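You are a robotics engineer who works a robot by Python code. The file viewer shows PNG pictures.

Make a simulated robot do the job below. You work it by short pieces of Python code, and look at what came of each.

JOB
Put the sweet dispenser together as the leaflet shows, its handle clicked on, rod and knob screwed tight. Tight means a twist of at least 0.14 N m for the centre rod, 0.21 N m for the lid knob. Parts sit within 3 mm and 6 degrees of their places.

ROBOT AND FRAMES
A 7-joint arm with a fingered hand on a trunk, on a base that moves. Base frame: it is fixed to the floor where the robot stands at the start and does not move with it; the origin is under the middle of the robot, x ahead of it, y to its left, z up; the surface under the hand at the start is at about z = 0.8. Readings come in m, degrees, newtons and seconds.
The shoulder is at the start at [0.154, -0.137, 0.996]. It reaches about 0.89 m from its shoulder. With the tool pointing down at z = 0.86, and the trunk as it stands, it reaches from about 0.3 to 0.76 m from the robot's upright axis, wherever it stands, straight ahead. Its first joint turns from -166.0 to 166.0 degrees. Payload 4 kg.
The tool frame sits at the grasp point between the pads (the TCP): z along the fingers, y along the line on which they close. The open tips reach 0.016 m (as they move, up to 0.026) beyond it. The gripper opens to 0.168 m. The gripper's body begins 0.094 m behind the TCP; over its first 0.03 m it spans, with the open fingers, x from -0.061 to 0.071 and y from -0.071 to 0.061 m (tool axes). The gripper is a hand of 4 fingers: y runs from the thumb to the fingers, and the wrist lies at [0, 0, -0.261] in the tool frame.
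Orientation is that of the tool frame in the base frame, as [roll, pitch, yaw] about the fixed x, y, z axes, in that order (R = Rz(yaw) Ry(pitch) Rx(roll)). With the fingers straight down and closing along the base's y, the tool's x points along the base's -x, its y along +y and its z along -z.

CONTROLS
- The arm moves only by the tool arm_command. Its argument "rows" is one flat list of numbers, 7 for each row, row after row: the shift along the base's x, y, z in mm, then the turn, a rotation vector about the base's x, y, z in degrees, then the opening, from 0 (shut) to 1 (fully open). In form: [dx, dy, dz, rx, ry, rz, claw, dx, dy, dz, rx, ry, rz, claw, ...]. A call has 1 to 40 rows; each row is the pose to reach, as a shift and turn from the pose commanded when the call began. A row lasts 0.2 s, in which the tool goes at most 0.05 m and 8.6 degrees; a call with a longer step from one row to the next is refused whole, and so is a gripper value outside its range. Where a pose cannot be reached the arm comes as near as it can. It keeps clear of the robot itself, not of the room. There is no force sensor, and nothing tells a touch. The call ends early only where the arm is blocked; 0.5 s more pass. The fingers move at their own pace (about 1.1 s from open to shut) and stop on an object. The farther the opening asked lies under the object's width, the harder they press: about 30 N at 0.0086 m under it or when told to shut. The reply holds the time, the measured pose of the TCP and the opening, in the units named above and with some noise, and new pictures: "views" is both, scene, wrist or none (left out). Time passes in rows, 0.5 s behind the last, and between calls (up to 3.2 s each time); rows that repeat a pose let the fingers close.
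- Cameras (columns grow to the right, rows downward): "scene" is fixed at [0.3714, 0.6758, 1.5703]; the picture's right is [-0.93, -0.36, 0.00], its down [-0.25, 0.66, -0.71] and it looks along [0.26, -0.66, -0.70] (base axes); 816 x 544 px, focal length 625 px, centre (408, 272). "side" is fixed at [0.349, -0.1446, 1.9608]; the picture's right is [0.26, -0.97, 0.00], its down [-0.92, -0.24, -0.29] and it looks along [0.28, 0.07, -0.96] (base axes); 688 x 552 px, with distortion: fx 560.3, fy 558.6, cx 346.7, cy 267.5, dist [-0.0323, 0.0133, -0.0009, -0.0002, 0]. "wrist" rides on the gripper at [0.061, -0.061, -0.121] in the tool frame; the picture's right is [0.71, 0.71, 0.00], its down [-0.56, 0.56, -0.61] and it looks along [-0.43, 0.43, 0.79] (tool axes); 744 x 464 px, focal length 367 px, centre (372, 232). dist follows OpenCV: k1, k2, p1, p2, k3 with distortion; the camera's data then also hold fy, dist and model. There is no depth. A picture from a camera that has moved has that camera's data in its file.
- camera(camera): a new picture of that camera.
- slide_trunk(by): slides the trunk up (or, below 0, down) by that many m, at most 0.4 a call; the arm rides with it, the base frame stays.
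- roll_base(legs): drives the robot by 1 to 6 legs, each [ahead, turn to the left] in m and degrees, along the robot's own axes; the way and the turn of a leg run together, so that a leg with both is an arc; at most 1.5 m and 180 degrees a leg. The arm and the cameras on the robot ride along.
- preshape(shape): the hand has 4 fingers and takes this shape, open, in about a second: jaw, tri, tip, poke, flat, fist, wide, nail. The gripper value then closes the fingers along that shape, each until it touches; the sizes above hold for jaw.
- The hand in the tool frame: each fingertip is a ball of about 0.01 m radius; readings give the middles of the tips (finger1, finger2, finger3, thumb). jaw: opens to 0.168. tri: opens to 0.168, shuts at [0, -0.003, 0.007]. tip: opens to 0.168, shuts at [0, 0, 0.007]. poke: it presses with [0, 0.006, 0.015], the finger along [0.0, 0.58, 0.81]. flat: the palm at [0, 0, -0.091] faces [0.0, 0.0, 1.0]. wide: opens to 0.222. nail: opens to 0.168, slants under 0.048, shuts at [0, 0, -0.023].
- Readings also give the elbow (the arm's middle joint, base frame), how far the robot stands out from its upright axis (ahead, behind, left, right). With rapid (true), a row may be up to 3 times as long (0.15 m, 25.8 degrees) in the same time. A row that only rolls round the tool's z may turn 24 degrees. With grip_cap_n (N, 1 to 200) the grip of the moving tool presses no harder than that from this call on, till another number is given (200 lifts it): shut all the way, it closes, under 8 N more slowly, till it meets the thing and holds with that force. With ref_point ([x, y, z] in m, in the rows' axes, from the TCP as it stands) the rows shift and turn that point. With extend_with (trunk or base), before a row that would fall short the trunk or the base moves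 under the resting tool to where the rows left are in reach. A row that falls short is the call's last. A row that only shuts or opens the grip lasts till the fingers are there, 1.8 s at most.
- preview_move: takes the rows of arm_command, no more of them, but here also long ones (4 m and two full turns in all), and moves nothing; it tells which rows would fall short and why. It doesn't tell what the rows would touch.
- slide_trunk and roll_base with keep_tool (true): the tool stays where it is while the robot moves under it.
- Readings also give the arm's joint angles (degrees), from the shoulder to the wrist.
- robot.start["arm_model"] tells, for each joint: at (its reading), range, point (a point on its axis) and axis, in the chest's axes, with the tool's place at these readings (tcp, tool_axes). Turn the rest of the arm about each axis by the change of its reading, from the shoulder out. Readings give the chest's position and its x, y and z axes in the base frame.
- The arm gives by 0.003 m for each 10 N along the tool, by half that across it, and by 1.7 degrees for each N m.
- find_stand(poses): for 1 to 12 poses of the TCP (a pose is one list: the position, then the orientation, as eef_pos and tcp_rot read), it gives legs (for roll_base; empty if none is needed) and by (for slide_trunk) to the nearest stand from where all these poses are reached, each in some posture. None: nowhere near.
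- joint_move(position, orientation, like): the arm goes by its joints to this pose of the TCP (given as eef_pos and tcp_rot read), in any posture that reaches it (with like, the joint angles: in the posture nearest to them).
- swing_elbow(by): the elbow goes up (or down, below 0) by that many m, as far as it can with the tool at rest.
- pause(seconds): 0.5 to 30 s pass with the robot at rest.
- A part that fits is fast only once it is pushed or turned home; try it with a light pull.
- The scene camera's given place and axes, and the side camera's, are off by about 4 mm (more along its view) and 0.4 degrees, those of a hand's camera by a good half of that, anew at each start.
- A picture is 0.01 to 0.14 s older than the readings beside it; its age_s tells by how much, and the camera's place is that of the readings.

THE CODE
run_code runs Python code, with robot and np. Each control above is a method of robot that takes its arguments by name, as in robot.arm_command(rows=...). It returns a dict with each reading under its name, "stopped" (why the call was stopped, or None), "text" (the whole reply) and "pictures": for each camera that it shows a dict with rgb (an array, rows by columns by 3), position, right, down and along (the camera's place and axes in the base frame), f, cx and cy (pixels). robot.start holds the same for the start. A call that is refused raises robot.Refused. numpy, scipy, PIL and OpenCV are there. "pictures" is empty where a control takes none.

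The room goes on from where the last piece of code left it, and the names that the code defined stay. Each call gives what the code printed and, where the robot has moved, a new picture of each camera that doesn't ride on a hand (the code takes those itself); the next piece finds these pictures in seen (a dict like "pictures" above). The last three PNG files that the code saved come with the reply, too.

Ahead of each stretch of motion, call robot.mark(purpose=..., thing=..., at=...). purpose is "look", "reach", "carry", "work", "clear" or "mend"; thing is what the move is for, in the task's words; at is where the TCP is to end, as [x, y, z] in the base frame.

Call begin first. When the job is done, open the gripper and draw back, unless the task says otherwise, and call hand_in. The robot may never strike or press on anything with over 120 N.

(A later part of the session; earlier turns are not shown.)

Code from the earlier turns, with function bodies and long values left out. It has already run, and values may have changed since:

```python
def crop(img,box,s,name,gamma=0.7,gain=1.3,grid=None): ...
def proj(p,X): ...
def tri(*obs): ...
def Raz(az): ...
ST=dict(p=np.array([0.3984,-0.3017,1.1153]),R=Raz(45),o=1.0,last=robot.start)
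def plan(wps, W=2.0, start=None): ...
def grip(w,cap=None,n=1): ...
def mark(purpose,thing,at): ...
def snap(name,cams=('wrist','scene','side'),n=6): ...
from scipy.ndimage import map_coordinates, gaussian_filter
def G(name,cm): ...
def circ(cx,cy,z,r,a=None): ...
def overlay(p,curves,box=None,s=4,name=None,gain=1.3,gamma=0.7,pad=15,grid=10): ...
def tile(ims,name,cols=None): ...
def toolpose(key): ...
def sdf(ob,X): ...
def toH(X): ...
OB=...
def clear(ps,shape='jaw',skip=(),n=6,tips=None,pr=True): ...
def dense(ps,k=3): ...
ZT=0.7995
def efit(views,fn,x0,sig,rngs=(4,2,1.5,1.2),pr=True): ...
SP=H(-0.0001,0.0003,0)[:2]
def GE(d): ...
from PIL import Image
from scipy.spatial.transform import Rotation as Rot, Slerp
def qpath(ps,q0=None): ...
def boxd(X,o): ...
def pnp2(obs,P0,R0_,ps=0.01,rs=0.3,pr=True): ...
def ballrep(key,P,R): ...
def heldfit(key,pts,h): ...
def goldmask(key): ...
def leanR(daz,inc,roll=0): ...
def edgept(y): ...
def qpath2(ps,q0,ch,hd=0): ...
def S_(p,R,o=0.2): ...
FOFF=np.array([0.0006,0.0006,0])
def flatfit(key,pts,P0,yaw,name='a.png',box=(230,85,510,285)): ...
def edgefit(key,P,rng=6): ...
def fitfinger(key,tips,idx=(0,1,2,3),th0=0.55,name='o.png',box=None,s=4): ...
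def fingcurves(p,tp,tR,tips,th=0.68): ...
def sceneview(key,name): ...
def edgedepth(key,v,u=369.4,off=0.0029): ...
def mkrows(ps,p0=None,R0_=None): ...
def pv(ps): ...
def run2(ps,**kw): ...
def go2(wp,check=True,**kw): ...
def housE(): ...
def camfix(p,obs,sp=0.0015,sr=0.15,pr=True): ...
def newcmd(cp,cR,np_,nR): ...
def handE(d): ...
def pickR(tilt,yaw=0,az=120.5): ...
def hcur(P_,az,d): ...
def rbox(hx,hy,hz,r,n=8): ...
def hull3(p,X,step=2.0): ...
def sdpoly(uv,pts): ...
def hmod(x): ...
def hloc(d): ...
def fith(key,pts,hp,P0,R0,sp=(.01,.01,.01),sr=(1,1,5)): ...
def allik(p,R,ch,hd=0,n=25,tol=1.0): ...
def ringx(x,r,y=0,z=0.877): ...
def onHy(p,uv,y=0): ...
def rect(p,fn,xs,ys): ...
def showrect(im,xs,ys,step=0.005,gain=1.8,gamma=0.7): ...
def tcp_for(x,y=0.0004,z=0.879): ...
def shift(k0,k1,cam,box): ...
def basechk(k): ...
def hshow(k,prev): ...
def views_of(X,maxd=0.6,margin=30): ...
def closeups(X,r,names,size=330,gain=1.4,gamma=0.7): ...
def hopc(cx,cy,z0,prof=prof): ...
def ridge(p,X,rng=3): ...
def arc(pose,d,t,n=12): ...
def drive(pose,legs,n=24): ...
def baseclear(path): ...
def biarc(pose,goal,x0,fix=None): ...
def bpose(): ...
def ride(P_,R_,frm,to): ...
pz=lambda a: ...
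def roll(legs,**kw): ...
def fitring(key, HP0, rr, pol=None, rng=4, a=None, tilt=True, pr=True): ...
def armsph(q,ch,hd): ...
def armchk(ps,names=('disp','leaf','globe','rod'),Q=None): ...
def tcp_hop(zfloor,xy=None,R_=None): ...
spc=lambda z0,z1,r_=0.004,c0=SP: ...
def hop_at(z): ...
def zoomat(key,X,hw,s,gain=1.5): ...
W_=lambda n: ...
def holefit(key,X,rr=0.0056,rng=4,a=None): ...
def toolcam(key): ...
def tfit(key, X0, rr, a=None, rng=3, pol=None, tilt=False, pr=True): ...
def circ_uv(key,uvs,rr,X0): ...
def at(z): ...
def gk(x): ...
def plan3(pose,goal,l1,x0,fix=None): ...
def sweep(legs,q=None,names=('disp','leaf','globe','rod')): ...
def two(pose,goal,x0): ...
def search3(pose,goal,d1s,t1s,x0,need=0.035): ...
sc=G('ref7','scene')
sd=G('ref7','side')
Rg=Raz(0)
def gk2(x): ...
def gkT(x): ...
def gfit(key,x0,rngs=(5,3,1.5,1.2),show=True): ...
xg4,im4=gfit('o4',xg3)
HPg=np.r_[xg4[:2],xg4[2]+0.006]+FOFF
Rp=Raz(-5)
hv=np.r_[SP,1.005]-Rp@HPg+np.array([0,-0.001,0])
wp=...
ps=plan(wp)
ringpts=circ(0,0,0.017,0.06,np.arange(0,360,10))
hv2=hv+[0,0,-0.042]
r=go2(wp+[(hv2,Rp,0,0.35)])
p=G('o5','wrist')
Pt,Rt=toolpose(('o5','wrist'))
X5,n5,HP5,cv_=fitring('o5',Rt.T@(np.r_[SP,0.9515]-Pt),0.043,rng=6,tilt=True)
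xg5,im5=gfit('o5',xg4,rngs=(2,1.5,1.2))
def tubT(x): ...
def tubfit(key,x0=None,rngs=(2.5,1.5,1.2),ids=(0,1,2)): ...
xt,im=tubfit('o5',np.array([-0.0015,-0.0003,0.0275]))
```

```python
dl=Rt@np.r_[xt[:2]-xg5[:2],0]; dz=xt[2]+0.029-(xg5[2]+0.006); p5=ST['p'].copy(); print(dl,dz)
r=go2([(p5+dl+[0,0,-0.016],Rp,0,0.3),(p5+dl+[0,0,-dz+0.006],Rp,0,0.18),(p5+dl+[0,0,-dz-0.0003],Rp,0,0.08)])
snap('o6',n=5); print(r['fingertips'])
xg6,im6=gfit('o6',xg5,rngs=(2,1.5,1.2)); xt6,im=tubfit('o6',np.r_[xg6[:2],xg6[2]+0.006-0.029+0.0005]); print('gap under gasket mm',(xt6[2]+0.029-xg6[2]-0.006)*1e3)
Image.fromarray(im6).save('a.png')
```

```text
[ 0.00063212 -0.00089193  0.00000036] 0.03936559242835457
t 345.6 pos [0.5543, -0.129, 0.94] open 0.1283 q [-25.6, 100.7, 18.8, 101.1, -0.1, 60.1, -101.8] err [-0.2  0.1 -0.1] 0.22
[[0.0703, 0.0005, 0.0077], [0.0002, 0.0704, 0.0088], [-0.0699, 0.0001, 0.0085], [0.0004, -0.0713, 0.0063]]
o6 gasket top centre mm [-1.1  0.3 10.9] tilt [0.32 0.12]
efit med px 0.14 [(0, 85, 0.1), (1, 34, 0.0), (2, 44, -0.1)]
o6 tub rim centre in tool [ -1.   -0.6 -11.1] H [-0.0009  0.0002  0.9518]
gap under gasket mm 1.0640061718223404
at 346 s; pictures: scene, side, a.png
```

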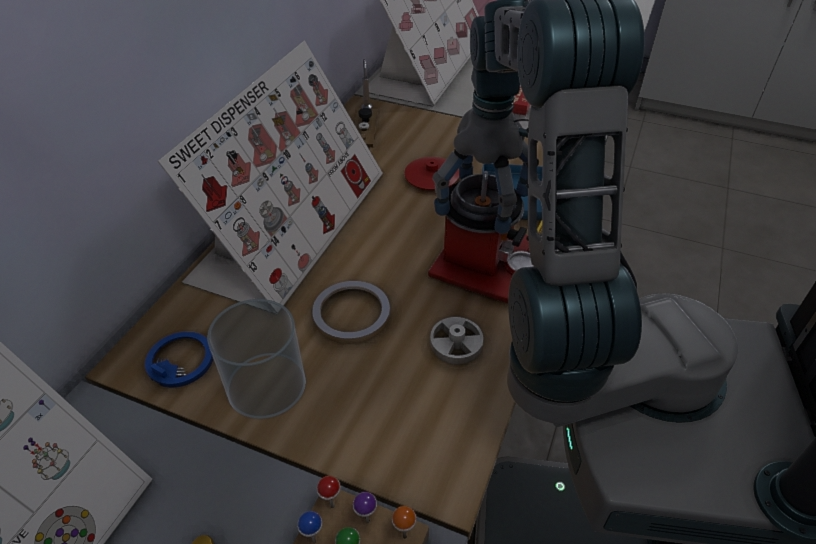

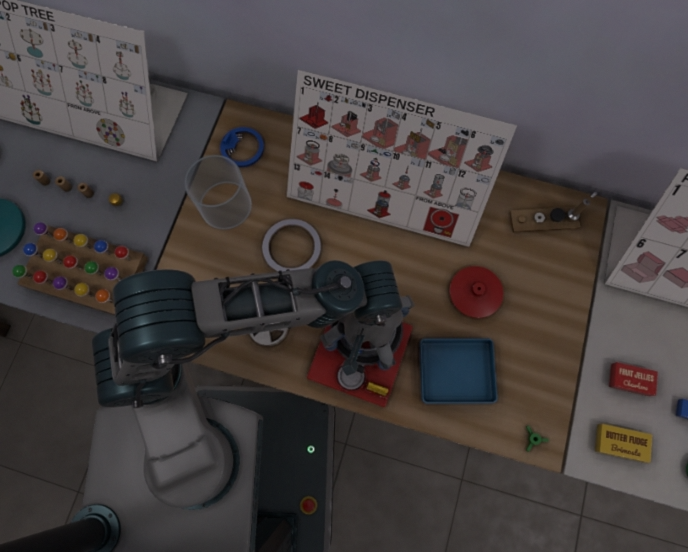

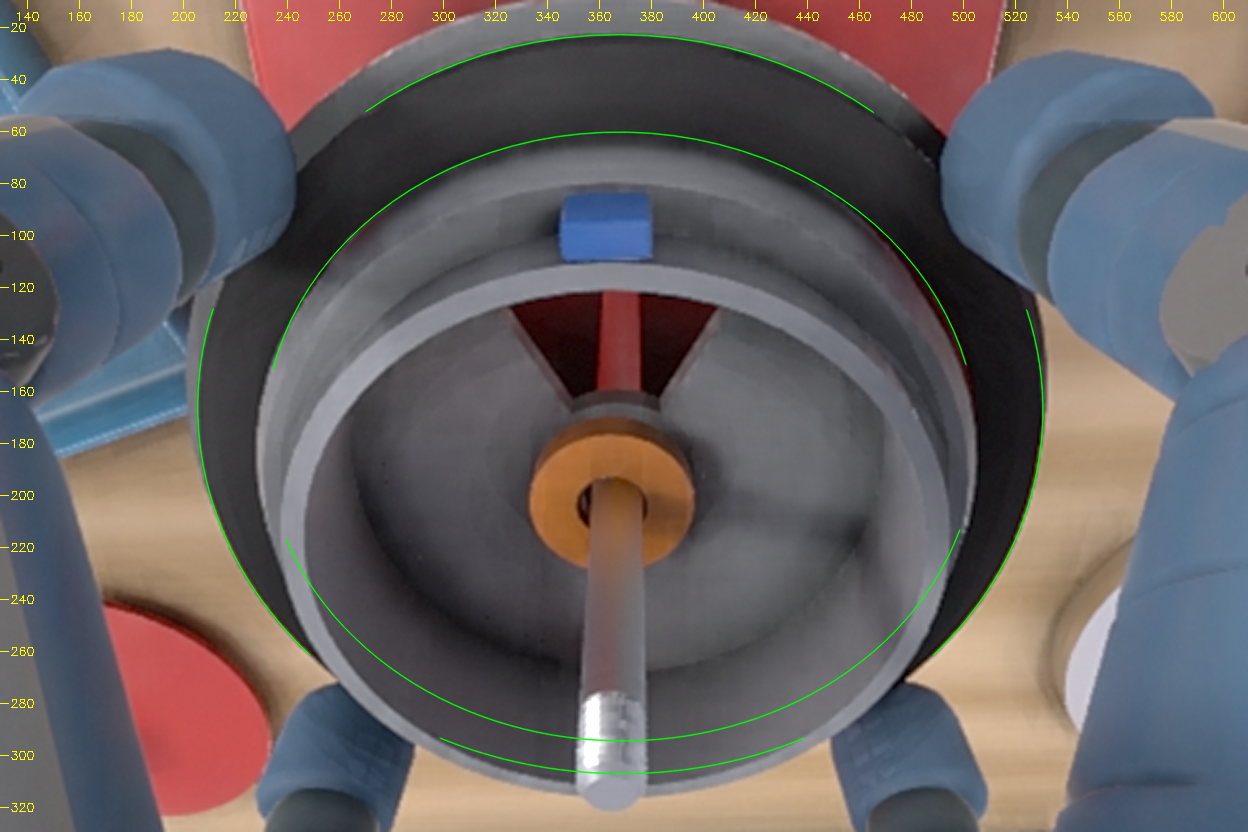

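```python
lo=OB['leaf']; Lc,LR,Lh=lo[1],lo[2],lo[3]
def leafpt(a,b): return Lc+LR[:,0]*a+LR[:,1]*b+LR[:,2]*Lh[2]   # a to the right, b up the sheet
print(leafpt(0,0),leafpt(0.1,0),leafpt(0,0.1))
def leafrect(key,a0,a1,b0,b1,res=0.0004,gain=1.1):
    q_=G(*key); bs=np.arange(b1,b0,-res); as_=np.arange(a0,a1,res)
    X=Lc+LR[:,0]*as_[None,:,None]+LR[:,1]*bs[:,None,None]+LR[:,2]*Lh[2]; uv=proj(q_,X)
    im=np.stack([map_coordinates(q_['rgb'][...,k].astype(float),[uv[...,1],uv[...,0]],order=3,mode='constant') for k in range(3)],-1)
    return np.ascontiguousarray((np.clip(im*gain/255,0,1)**0.9*255).astype(np.uint8))
im=leafrect(('leafL','wrist'),-0.21,0.21,-0.15,0.15); Image.fromarray(im).save('a.png')
im=leafrect(('ref7','side'),-0.21,0.21,-0.15,0.15,gain=1.8); Image.fromarray(im).save('b.png')
```

```text
[ 0.89130416 -0.0925038   0.93794229] [ 0.88885665 -0.1924728   0.9374849 ] [ 0.84164602 -0.09089097  0.85115826]
at 346 s; pictures: a.png, b.png
```

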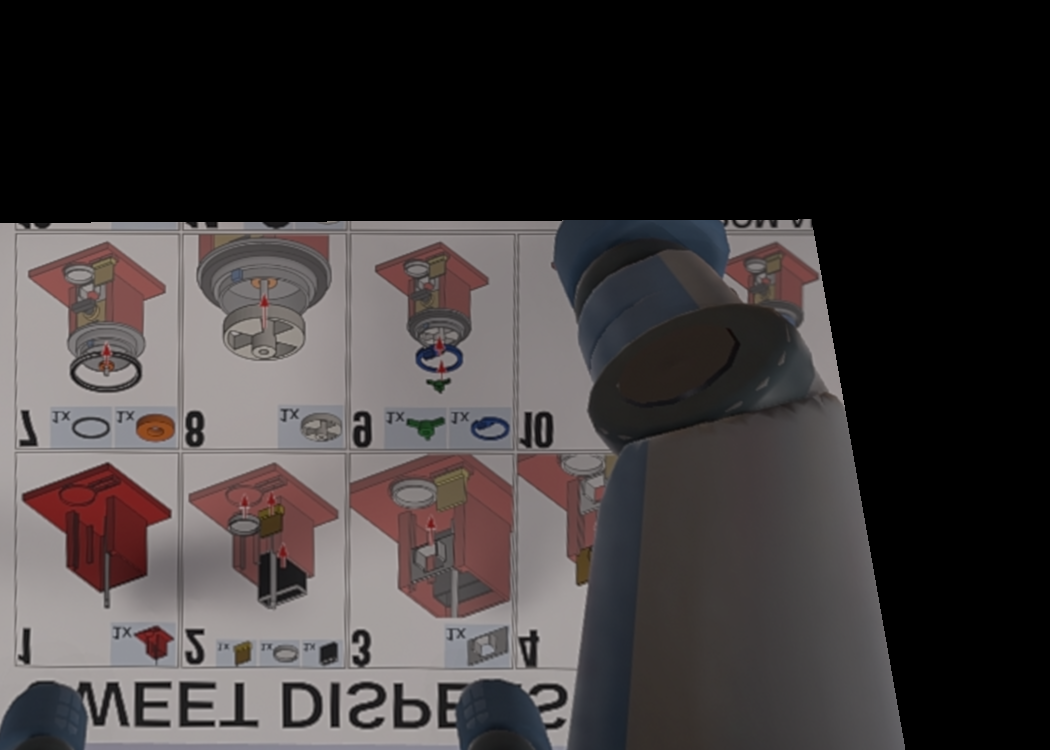

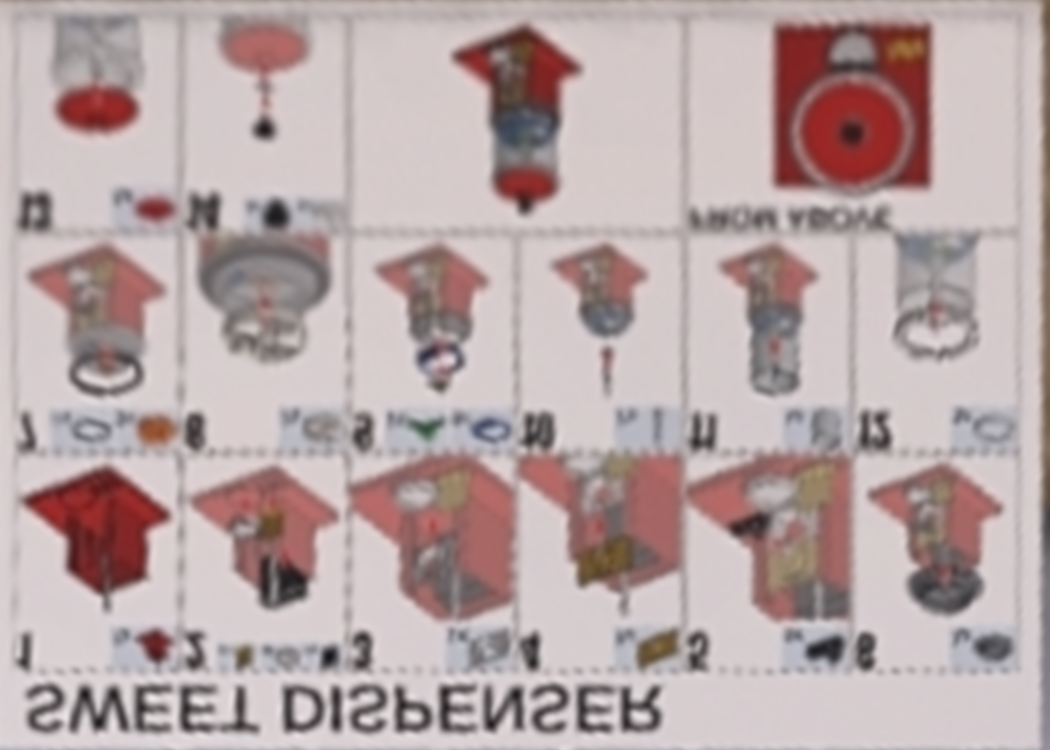

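```python
def lr(key,a0,a1,b0,b1,res,gain=1.25): return leafrect(key,a0,a1,b0,b1,res,gain)[::-1].copy()
for nm,(a,b) in dict(p8=(-0.104,0.02),p9=(-0.035,0.01),p10=(0.033,0.02)).items():
    vs=views_of(leafpt(a,b),0.6,15); print(nm,[(v[0],v[1]) for v in vs[:14]])
tile([lr(('leafL','wrist'),-0.138,-0.070,-0.008,0.058,0.0001),lr(('leafL','wrist'),-0.070,-0.002,-0.030,0.036,0.0001)],'a.png')
```

```text
p8 [('leafL', np.float64(0.244)), ('sign3', np.float64(0.278)), ('sign1', np.float64(0.294)), ('ch3', np.float64(0.312)), ('leafR', np.float64(0.349)), ('o5', np.float64(0.468)), ('m6', np.float64(0.473)), ('n5', np.float64(0.491)), ('m5', np.float64(0.493)), ('n7', np.float64(0.495)), ('ch8', np.float64(0.527)), ('ch7', np.float64(0.533)), ('ch6', np.float64(0.538)), ('ch5', np.float64(0.541))]
p9 [('leafL', np.float64(0.251)), ('box1', np.float64(0.277)), ('leafR', np.float64(0.315)), ('ch3', np.float64(0.315)), ('sign1', np.float64(0.359)), ('o5', np.float64(0.453)), ('m6', np.float64(0.46)), ('n5', np.float64(0.477)), ('m5', np.float64(0.48)), ('n7', np.float64(0.48)), ('ch7', np.float64(0.522)), ('ch6', np.float64(0.526)), ('ch5', np.float64(0.529)), ('ch4', np.float64(0.573))]
p10 [('box1', np.float64(0.262)), ('leafL', np.float64(0.279)), ('leafR', np.float64(0.297)), ('ch3', np.float64(0.339)), ('sign1', np.float64(0.428)), ('o5', np.float64(0.447)), ('m6', np.float64(0.456)), ('n5', np.float64(0.471)), ('n7', np.float64(0.475)), ('m5', np.float64(0.476)), ('ch7', np.float64(0.513)), ('ch6', np.float64(0.518)), ('ch5', np.float64(0.521)), ('ch4', np.float64(0.582))]
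at 346 s; pictures: a.png
```

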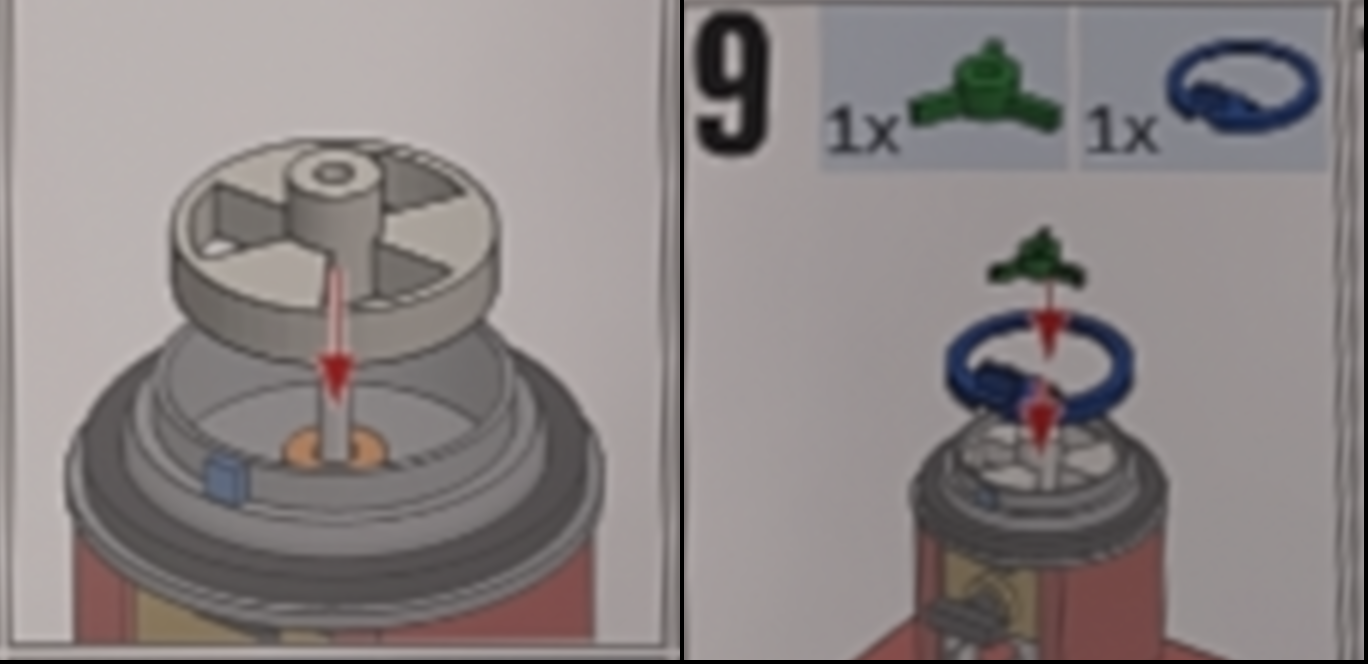

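```python
vs=views_of([0.530,0.074,0.82],0.5,10); print([(v[0],v[1],v[3]) for v in vs])
tile(closeups([0.530,0.074,0.815],0.052,[v[0] for v in vs[:20]],size=260,gain=1.1,gamma=0.9),'a.png',5)
xs=np.arange(0.05,-0.05,-0.0002)
tile([showrect(rect(q_,lambda a,b:np.array([0.530+a,0.074+b,0.816]),xs,xs),xs,xs,0.01,gain=1.5) for q_ in(sd,sc)],'b.png')
```

```text
[('h1', np.float64(0.162), 65), ('h6', np.float64(0.248), 27), ('h3', np.float64(0.249), 31), ('h7', np.float64(0.251), 27), ('h5', np.float64(0.252), 28), ('i4', np.float64(0.253), 42), ('i5', np.float64(0.254), 42), ('g6', np.float64(0.259), 21), ('h4', np.float64(0.267), 29), ('g3', np.float64(0.27), 28), ('g9', np.float64(0.27), 26), ('g10', np.float64(0.27), 26), ('g0', np.float64(0.27), 26), ('h8', np.float64(0.27), 32), ('h2', np.float64(0.276), 47), ('g4', np.float64(0.277), 30), ('g1', np.float64(0.278), 29), ('g2', np.float64(0.278), 29), ('i3', np.float64(0.283), -14), ('i2', np.float64(0.289), -20), ('i1', np.float64(0.291), -20), ('ch8', np.float64(0.293), 32), ('j2', np.float64(0.296), 43), ('dish9', np.float64(0.297), 27), ('dish8', np.float64(0.298), 27), ('i0', np.float64(0.308), -20), ('ch9', np.float64(0.31), 31), ('o6', np.float64(0.311), 50), ('ch7', np.float64(0.322), 40), ('n6', np.float64(0.325), 51), ('ch6', np.float64(0.329), 41), ('j1', np.float64(0.332), 49), ('ch5', np.float64(0.334), 42), ('j0', np.float64(0.341), 51), ('o5', np.float64(0.341), 54), ('dish7', np.float64(0.353), 42), ('k12', np.float64(0.371), 44), ('j3', np.float64(0.378), 56), ('n5', np.float64(0.387), 58), ('n7', np.float64(0.393), 59)]
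at 346 s; pictures: a.png, b.png
```

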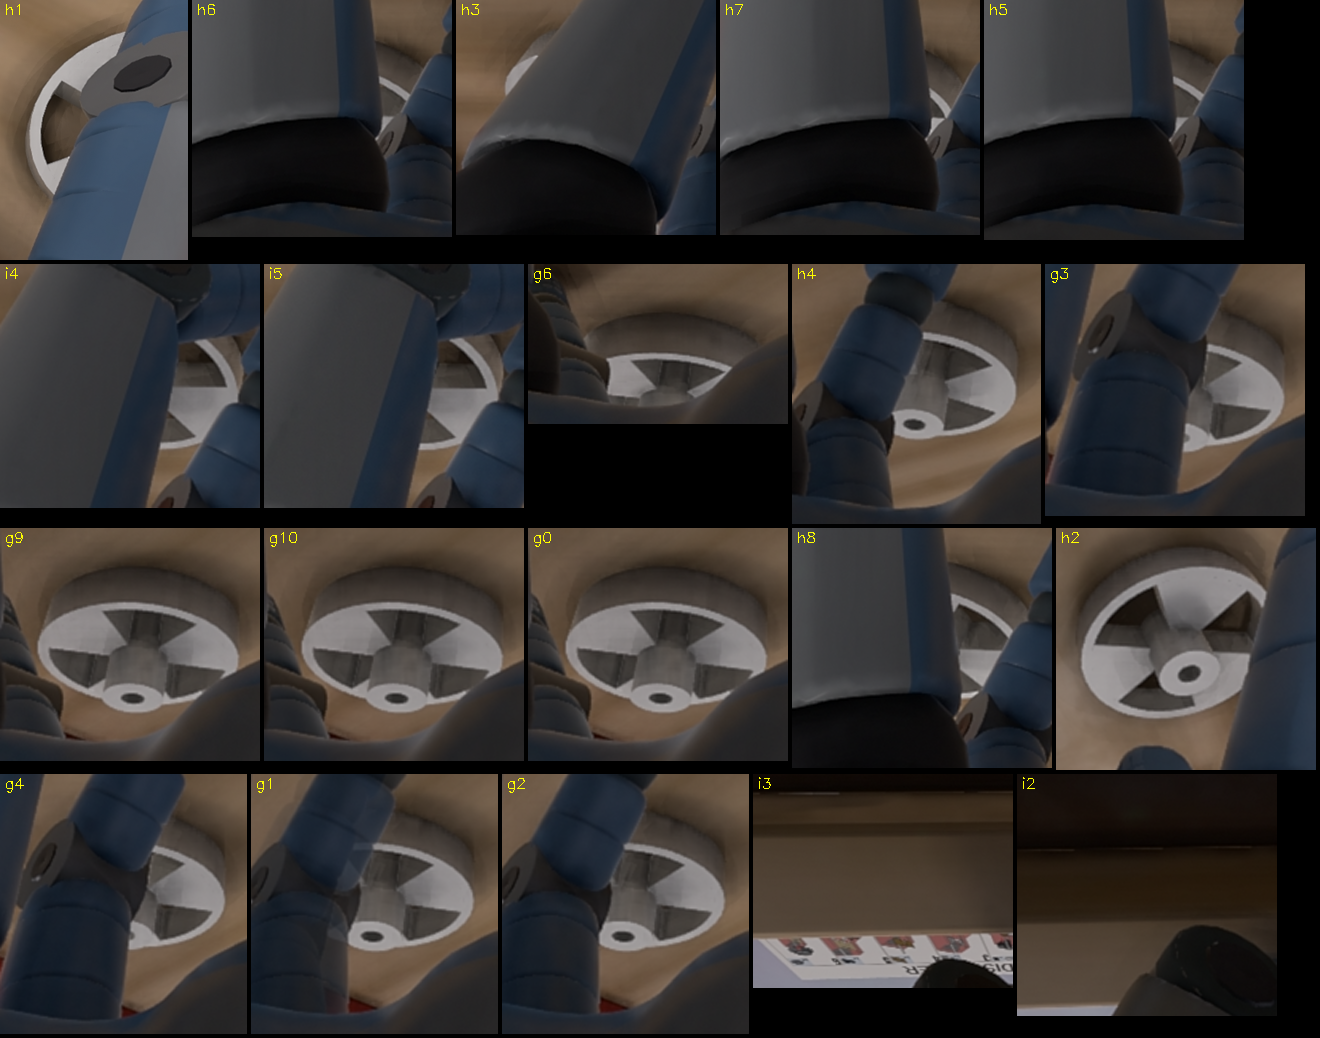

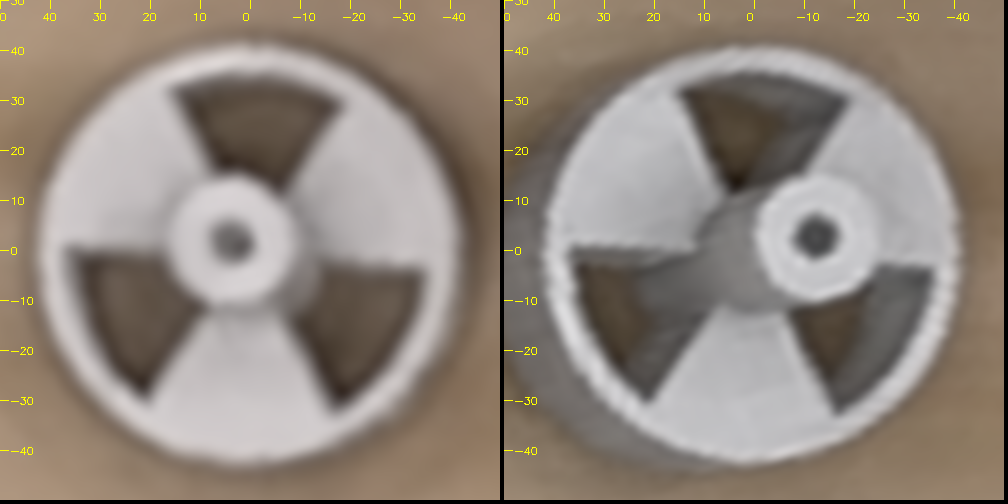

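```python
wC=np.array([0.5297,0.0740,ZT]); print(tri((sd,proj(sd,np.array([[0.5313,0.0775,0.816]]))[0]),(sc,proj(sc,np.array([[0.5327,0.0615,0.816]]))[0])))
OB['gasket']=('cyl',SP[0],SP[1],0.923,0.929,0.065,0.055)
mark('clear','gasket',ST['p']+[0,0,0.07])
p0=ST['p'].copy()
r=grip(0.146)
r=go2([(p0+[0,0,0.02],Rp,0.146,0.4),(p0+[0,0,0.075],Rp,0.14,0.8)])
snap('o7',('wrist',),4)
xt7,im=tubfit('o7'); xg7,im7=gfit('o7',np.r_[xt7[:2],xt7[2]+0.023,0,0],rngs=(3,1.5,1.2)); print('gasket top below rim mm',(xg7[2]-xt7[2])*1e3)
q_=toolcam('o7'); overlay(q_,gkT(xg7)+tubT(xt7),s=4,name='a.png',grid=20)
Rw=Raz(-62.5); hv=wC+[0,0,0.075]-Rw@FOFF
mark('reach','wheel',wC+[0,0,0.034])
wp=[(np.array([0.545,0.0,1.01]),Raz(-35),0.06,1),(np.array([0.53,0.07,0.93]),Rw,0.038,1),(hv,Rw,0.038,0.6)]
ps=plan(wp); armchk(ps); clear(dense(ps),n=4); print(pv(ps))
```

```text
(array([0.5291, 0.0745, 0.8319]), [[0.0, -0.1], [0.2, 0.1]])
t 346.9 pos [0.5549, -0.1283, 0.9389] rot [-180.0, 0.0, 130.2] open 0.1459 q [-25.6, 100.7, 18.8, 101.2, 0.0, 60.0, -101.9] stopped None err mm [ 0.4  0.8 -1.2] deg 0.2
tips [[0.0818, 0.0, 0.0071], [0.0, 0.0825, 0.0072], [-0.0825, 0.0004, 0.0072], [0.0002, -0.0814, 0.0077]]
t 348.4 pos [0.5553, -0.1297, 1.0149] open 0.1395 q [-22.1, 97.5, 12.1, 94.8, 0.0, 73.1, -102.2] err [ 0.8 -0.6 -0.2] 0.2
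efit med px 0.24 [(0, 90, 0.2), (1, 37, -0.2), (2, 45, -0.3)]
o7 tub rim centre in tool [-0.8  0.2 63.6] H [-0.0013 -0.0005  0.9522]
o7 gasket top centre mm [-1.   1.3 86.7] tilt [0.52 0.21]
gasket top below rim mm 23.07832217824951
arm: {'disp': (123, 11, 15), 'leaf': (341, 11, 15), 'globe': (242, 11, 15), 'rod': (652, 11, 15)} ik err 0.0 margin [118.  34.  81.  11.  84.  42.  72.] end [-46. 101.   5. 136.  -0.  39. -24.]
clear: spindle 14.7(r8,f2), wheel 22.3(r35,f0), tub 41.4(r12,f2), step 50.9(r13,f2)
every row is in reach
fingertips at the last pose, as now bent (base frame): [[0.552, 0.149, 0.866], [0.604, 0.05, 0.866], [0.505, -0.001, 0.866], [0.452, 0.098, 0.866]]
at 348 s; pictures: scene, side, a.png
```

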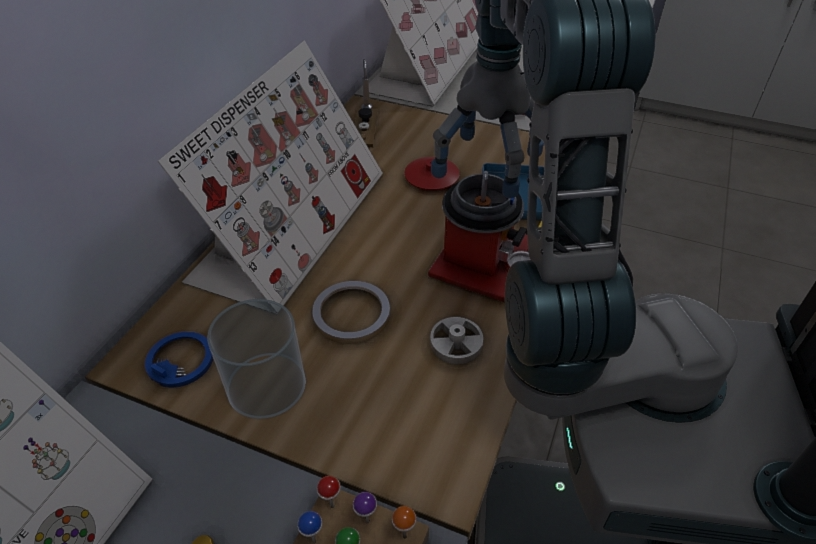

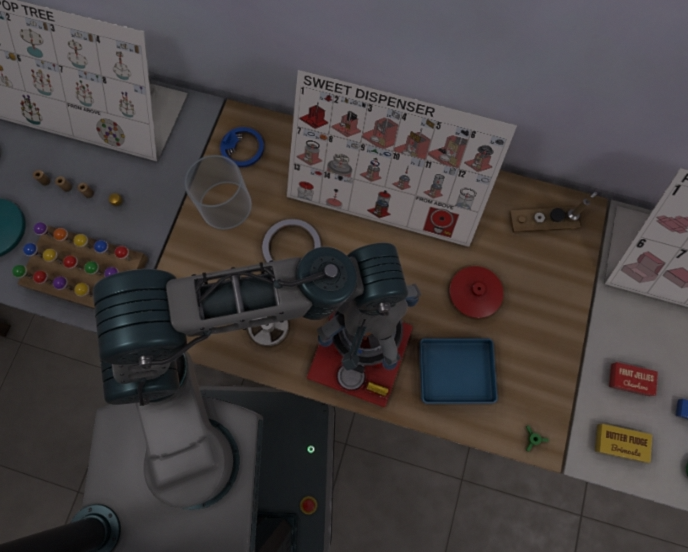

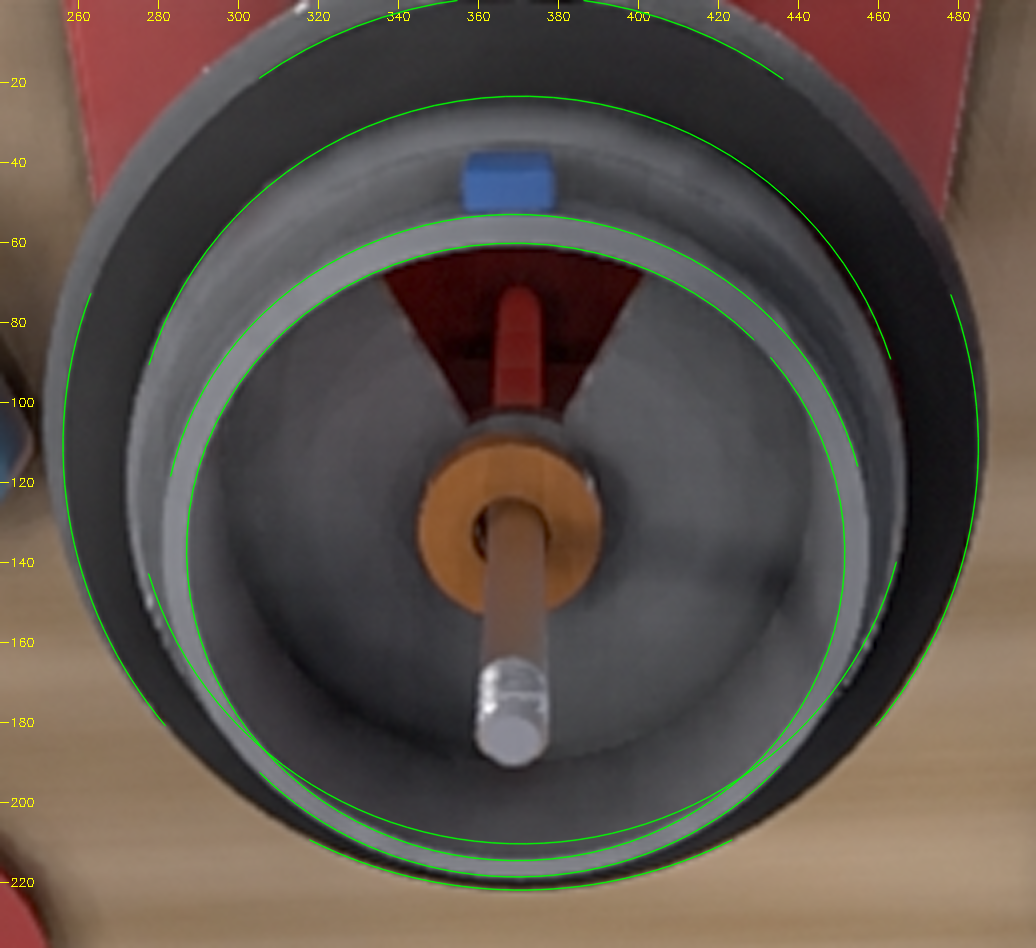

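```python
ps=plan(wp+[(wC+[0,0,0.033],Rw,0.038,0.4)]); print(pv(ps)[:40]); armchk(ps)
r=go2(wp)
snap('p1',('wrist',),5); p=G('p1','wrist'); Pt,Rt=toolpose(('p1','wrist'))
def whT(x):
    cx,cy,zt,ph,hh,rh=x; o=np.array([cx,cy,zt]); cur=[circ(cx,cy,zt,0.0415,np.arange(0,361,3)),circ(cx,cy,zt-hh,rh),circ(cx,cy,zt-hh,0.0046)]
    for k in range(3):
        a0=ph+120*k
        cur.append(circ(cx,cy,zt,0.037,a0+np.arange(-28,29,4)))
        for s_ in(-30,30): cur.append(o+np.outer(np.linspace(0.016,0.035,10),[np.cos(np.radians(a0+s_)),np.sin(np.radians(a0+s_)),0]))
    return cur
x0=Rt.T@(wC+[0,0,0.016]-Pt)-FOFF; q_=toolcam('p1')
overlay(q_,whT([*x0,-45,0.016,0.012]),box=(260,50,480,270),s=4,name='a.png',grid=20,gain=1.0,gamma=0.9);
```

```text
every row is in reach
fingertips at the 
arm: {'disp': (95, 13, 15), 'leaf': (319, 13, 15), 'globe': (215, 13, 15), 'rod': (642, 13, 15)} ik err 0.0 margin [118.  34.  81.  10.  84.  42.  73.] end [-46. 100.  13. 137.  -0.  30. -24.]
t 351.2 pos [0.5298, 0.0735, 0.8748] open 0.0373 q [-44.2, 98.4, 3.8, 137.3, 0.3, 38.8, -23.9] err [ 0.9 -0.1  0.3] 0.46
at 351 s; pictures: scene, side, a.png
```

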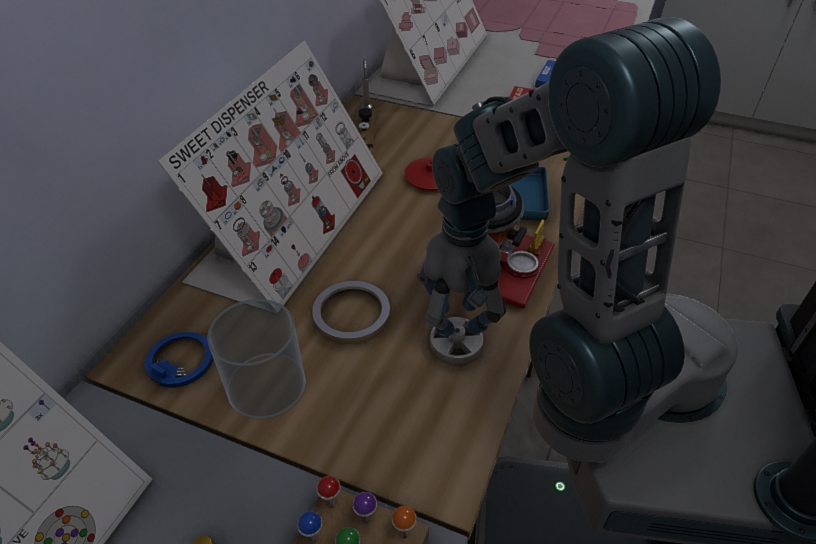

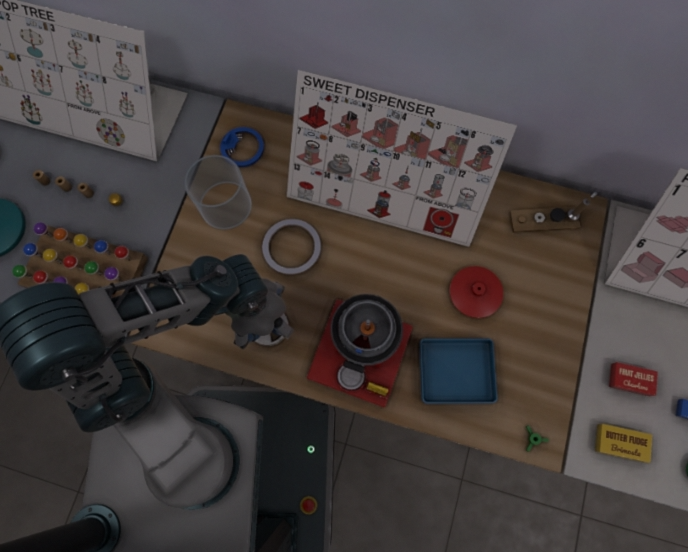

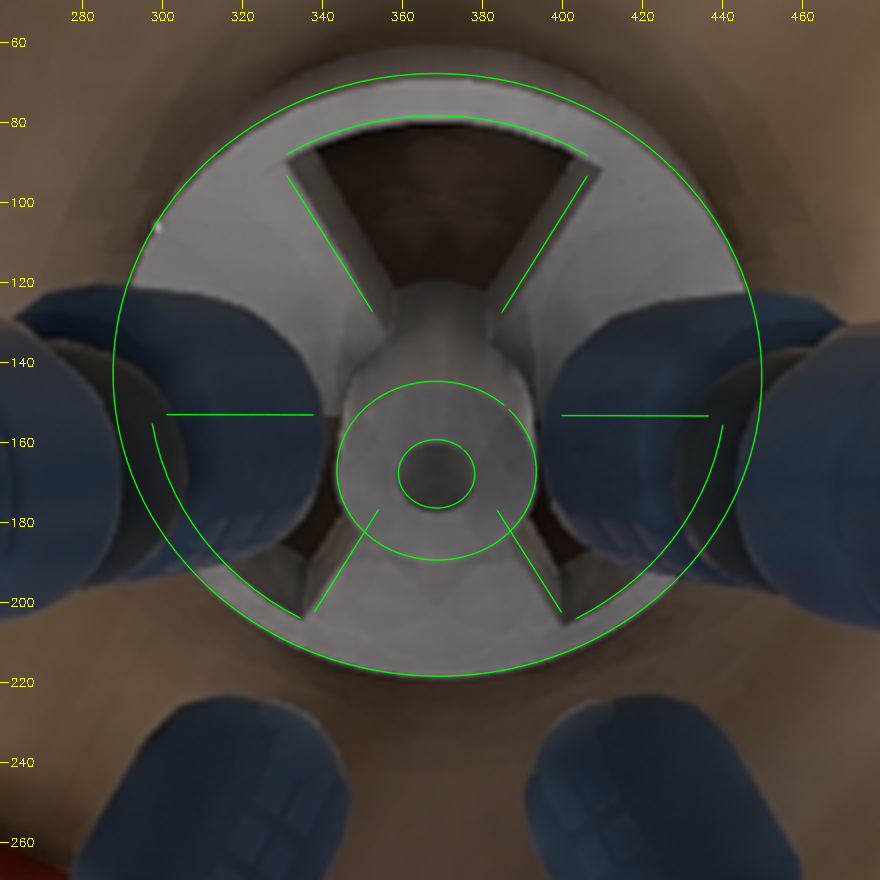

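```python
def whV(x):
    cx,cy,zt,ph,ax,ay=x; R_=Rot.from_rotvec(np.radians([ax,ay,0])).as_matrix(); o=np.array([cx,cy,zt])
    cur=[circ(0,0,0,0.0412,-45+np.arange(-38,39,3)),circ(0,0,0,0.0412,135+np.arange(-30,31,3)),circ(0,0,0,0.0366,ph+np.arange(-27,28,3)),circ(0,0,-0.016,0.0047)]
    for s_ in(-30,30): cur.append(np.outer(np.linspace(0.022,0.035,10),[np.cos(np.radians(ph+s_)),np.sin(np.radians(ph+s_)),0]))
    return [o+cv@R_.T for cv in cur]
def wfit(key,x0,ids=(0,1,2,3,4,5),rngs=(3,2,1.2),sig=(.002,.002,.002,2,.3,.3)):
    q_=toolcam(key); x=efit([(q_,list(ids))],whV,x0,sig,rngs=rngs); print(key,'wheel top centre',(x[:3]*1e3).round(1),'phase,tilt',x[3:].round(1)); return x,overlay(q_,whV(x),box=(250,50,490,300),s=3,grid=20,gain=1.2,gamma=0.8)
xw1,im1=wfit('p1',[*x0,-44,0,0])
pg=ST['p']+Rt@np.r_[xw1[:2],xw1[2]-0.0172]
r=go2([(pg+[0,0,0.012],Rw,0.037,0.4),(pg,Rw,0.036,0.15)])
r=grip(0.0,cap=15)
mark('carry','wheel',np.r_[SP,0.963])
p0=ST['p'].copy()
r=go2([(p0+[0,0,0.008],None,0,0.12),(p0+[0,0,0.04],None,0,0.4)])
snap('p2',('wrist',),5); print(r['fingertips'])
xw2,im2=wfit('p2',[0,0,0.016,xw1[3],0,0],ids=(0,2,3,4,5),rngs=(4,2,1.2),sig=(.002,.002,.002,2,1,1)); tile([im1,im2],'a.png')
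```

```text
efit med px 0.11 [(0, 26, 0.1), (1, 21, 0.0), (2, 19, -0.3), (3, 86, 0.1), (4, 10, 0.0), (5, 10, -0.0)]
p1 wheel top centre [-1.3  0.4 57.3] phase,tilt [-43.5   0.1   0.2]
t 352.7 pos [0.5286, 0.0718, 0.8337] open 0.0357 q [-49.5, 103.5, 13.8, 135.0, 0.3, 31.1, -23.7] err [-0.4 -0.2 -0.7] 0.46
t 353.5 pos [0.5287, 0.072, 0.8338] rot [-179.9, 0.2, 72.9] open 0.0198 q [-49.5, 103.4, 13.8, 135.0, 0.2, 31.1, -23.7] stopped None err mm [-0.3  0.  -0.6] deg 0.46
tips [[0.0201, -0.0003, 0.0067], [0.0001, 0.0204, 0.0069], [-0.02, 0.0005, 0.0071], [0.0003, -0.019, 0.0082]]
t 355.0 pos [0.5277, 0.0725, 0.8743] open 0.018 q [-49.4, 103.5, 6.1, 134.0, 0.3, 39.7, -23.8] err [-1.3  0.5 -0.1] 0.5
[[0.0186, -0.0002, 0.0056], [0.0, 0.0192, 0.0076], [-0.0183, -0.0001, 0.0061], [0.0001, -0.017, 0.006]]
efit med px 0.14 [(0, 26, 0.1), (2, 17, -0.9), (3, 90, 0.1), (4, 6, -0.1), (5, 6, -0.0)]
p2 wheel top centre [-0.2  1.  17.3] phase,tilt [-45.8   0.7   0.1]
at 355 s; pictures: scene, side, a.png
```

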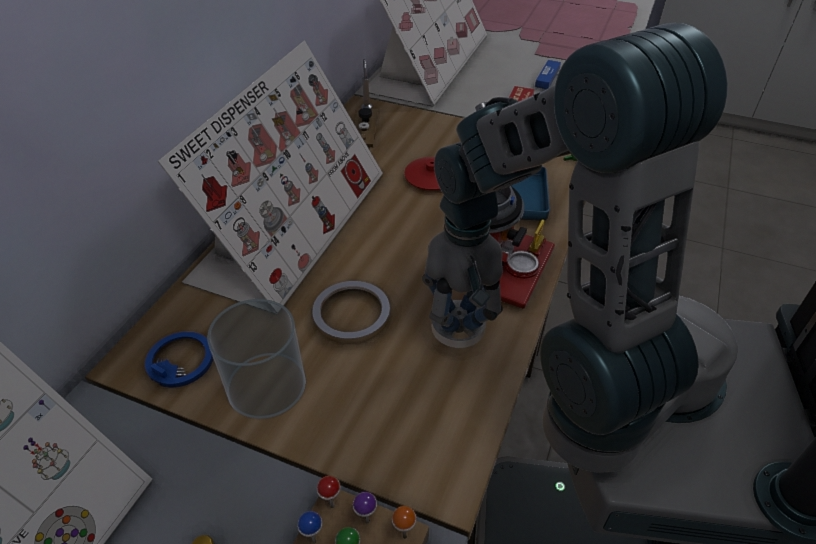

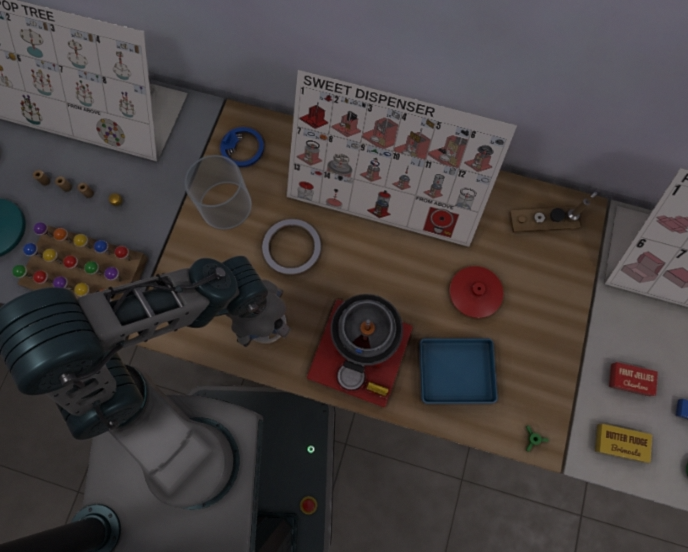

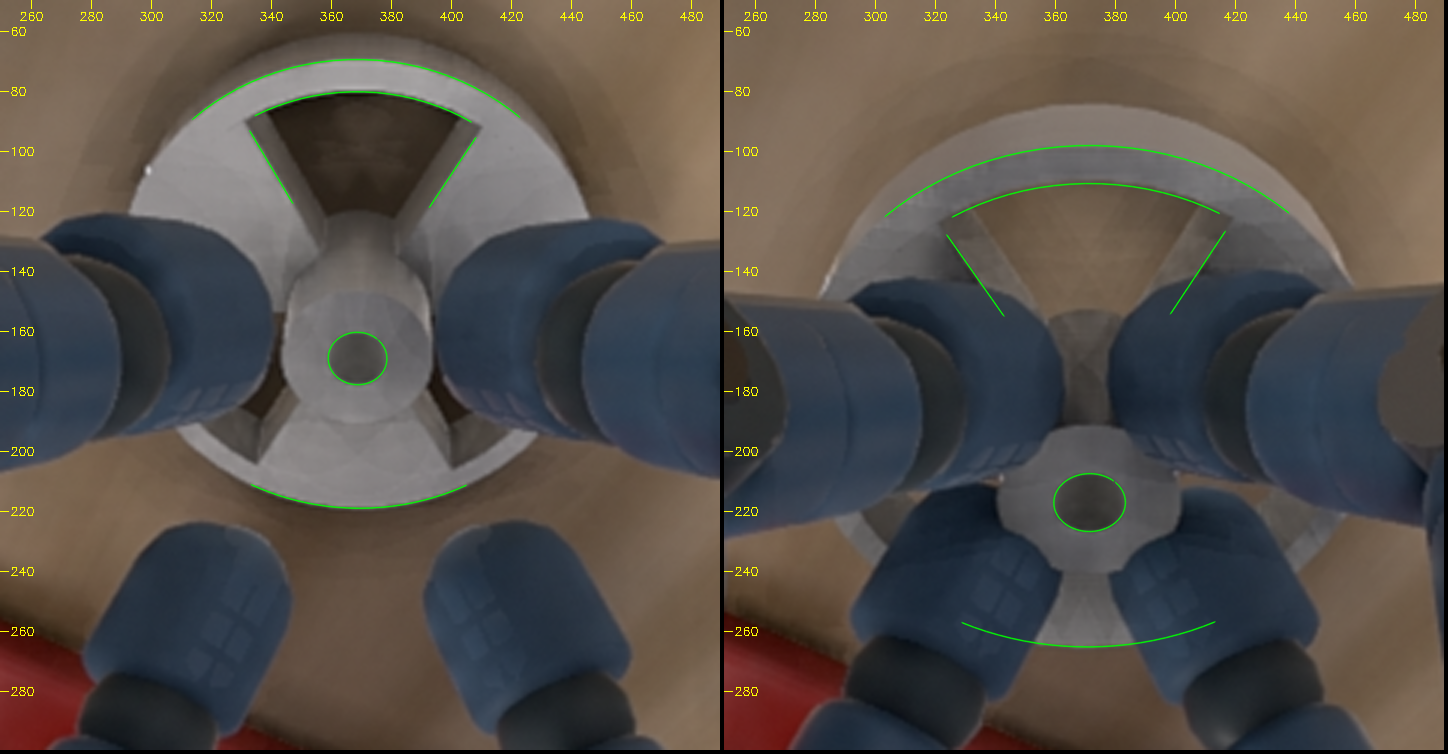

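```python
HPw=np.r_[xw2[:2],xw2[2]+0.016]+FOFF; Rp=Raz(-65.5)
hv=np.r_[SP,1.022]-Rp@HPw+np.array([0.0,-0.001,0])
wp=[(np.array([0.535,0.05,1.0]),Raz(-63.5),0,0.7),(np.array([0.545,-0.03,1.055]),Raz(-64.5),0,0.7),(hv,Rp,0,0.55)]
ps=plan(wp); armchk(ps)
wpts=np.vstack([circ(0,0,0.0333,rr,np.arange(0,360,15)) for rr in(0.0415,0.025,0.01)]); print('wheel clear',min((sdf(OB[n],p_+wpts@R_.T)).min() for p_,R_,o_ in dense(ps) for n in('spindle','tub','hopper')))
r=go2(wp)
snap('p3',n=5); p=G('p3','wrist'); Pt,Rt=toolpose(('p3','wrist'))
tile([crop(p['rgb'],(270,0,470,250),3.5,None,grid=20),overlay(p,spc(0.975,0.9865,0.0042)+[circ(*SP,0.988,0.003),circ(*SP,0.9515,0.043),circ(*SP,0.9515,0.046),circ(*SP,0.9285,0.0553)],box=(270,0,470,250),s=3.5,grid=20)],'a.png')
crop(p['rgb'],(345,105,395,165),12,'b.png',grid=10);
```

```text
arm: {'disp': (217, 13, 5), 'leaf': (405, 13, 15), 'globe': (269, 13, 5), 'rod': (574, 13, 15)} ik err 0.0 margin [115.  32.  79.  14.  84.  34. 131.] end [-21.  96.  10.  89.  -0.  81. -41.]
wheel clear 0.03384518972956365
t 358.3 pos [0.5515, -0.1271, 1.0533] open 0.0187 q [-18.7, 94.6, 8.1, 92.0, -0.7, 79.8, -41.4] err [-1.7  0.6 -2. ] 0.14
at 358 s; pictures: scene, side, a.png, b.png
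```

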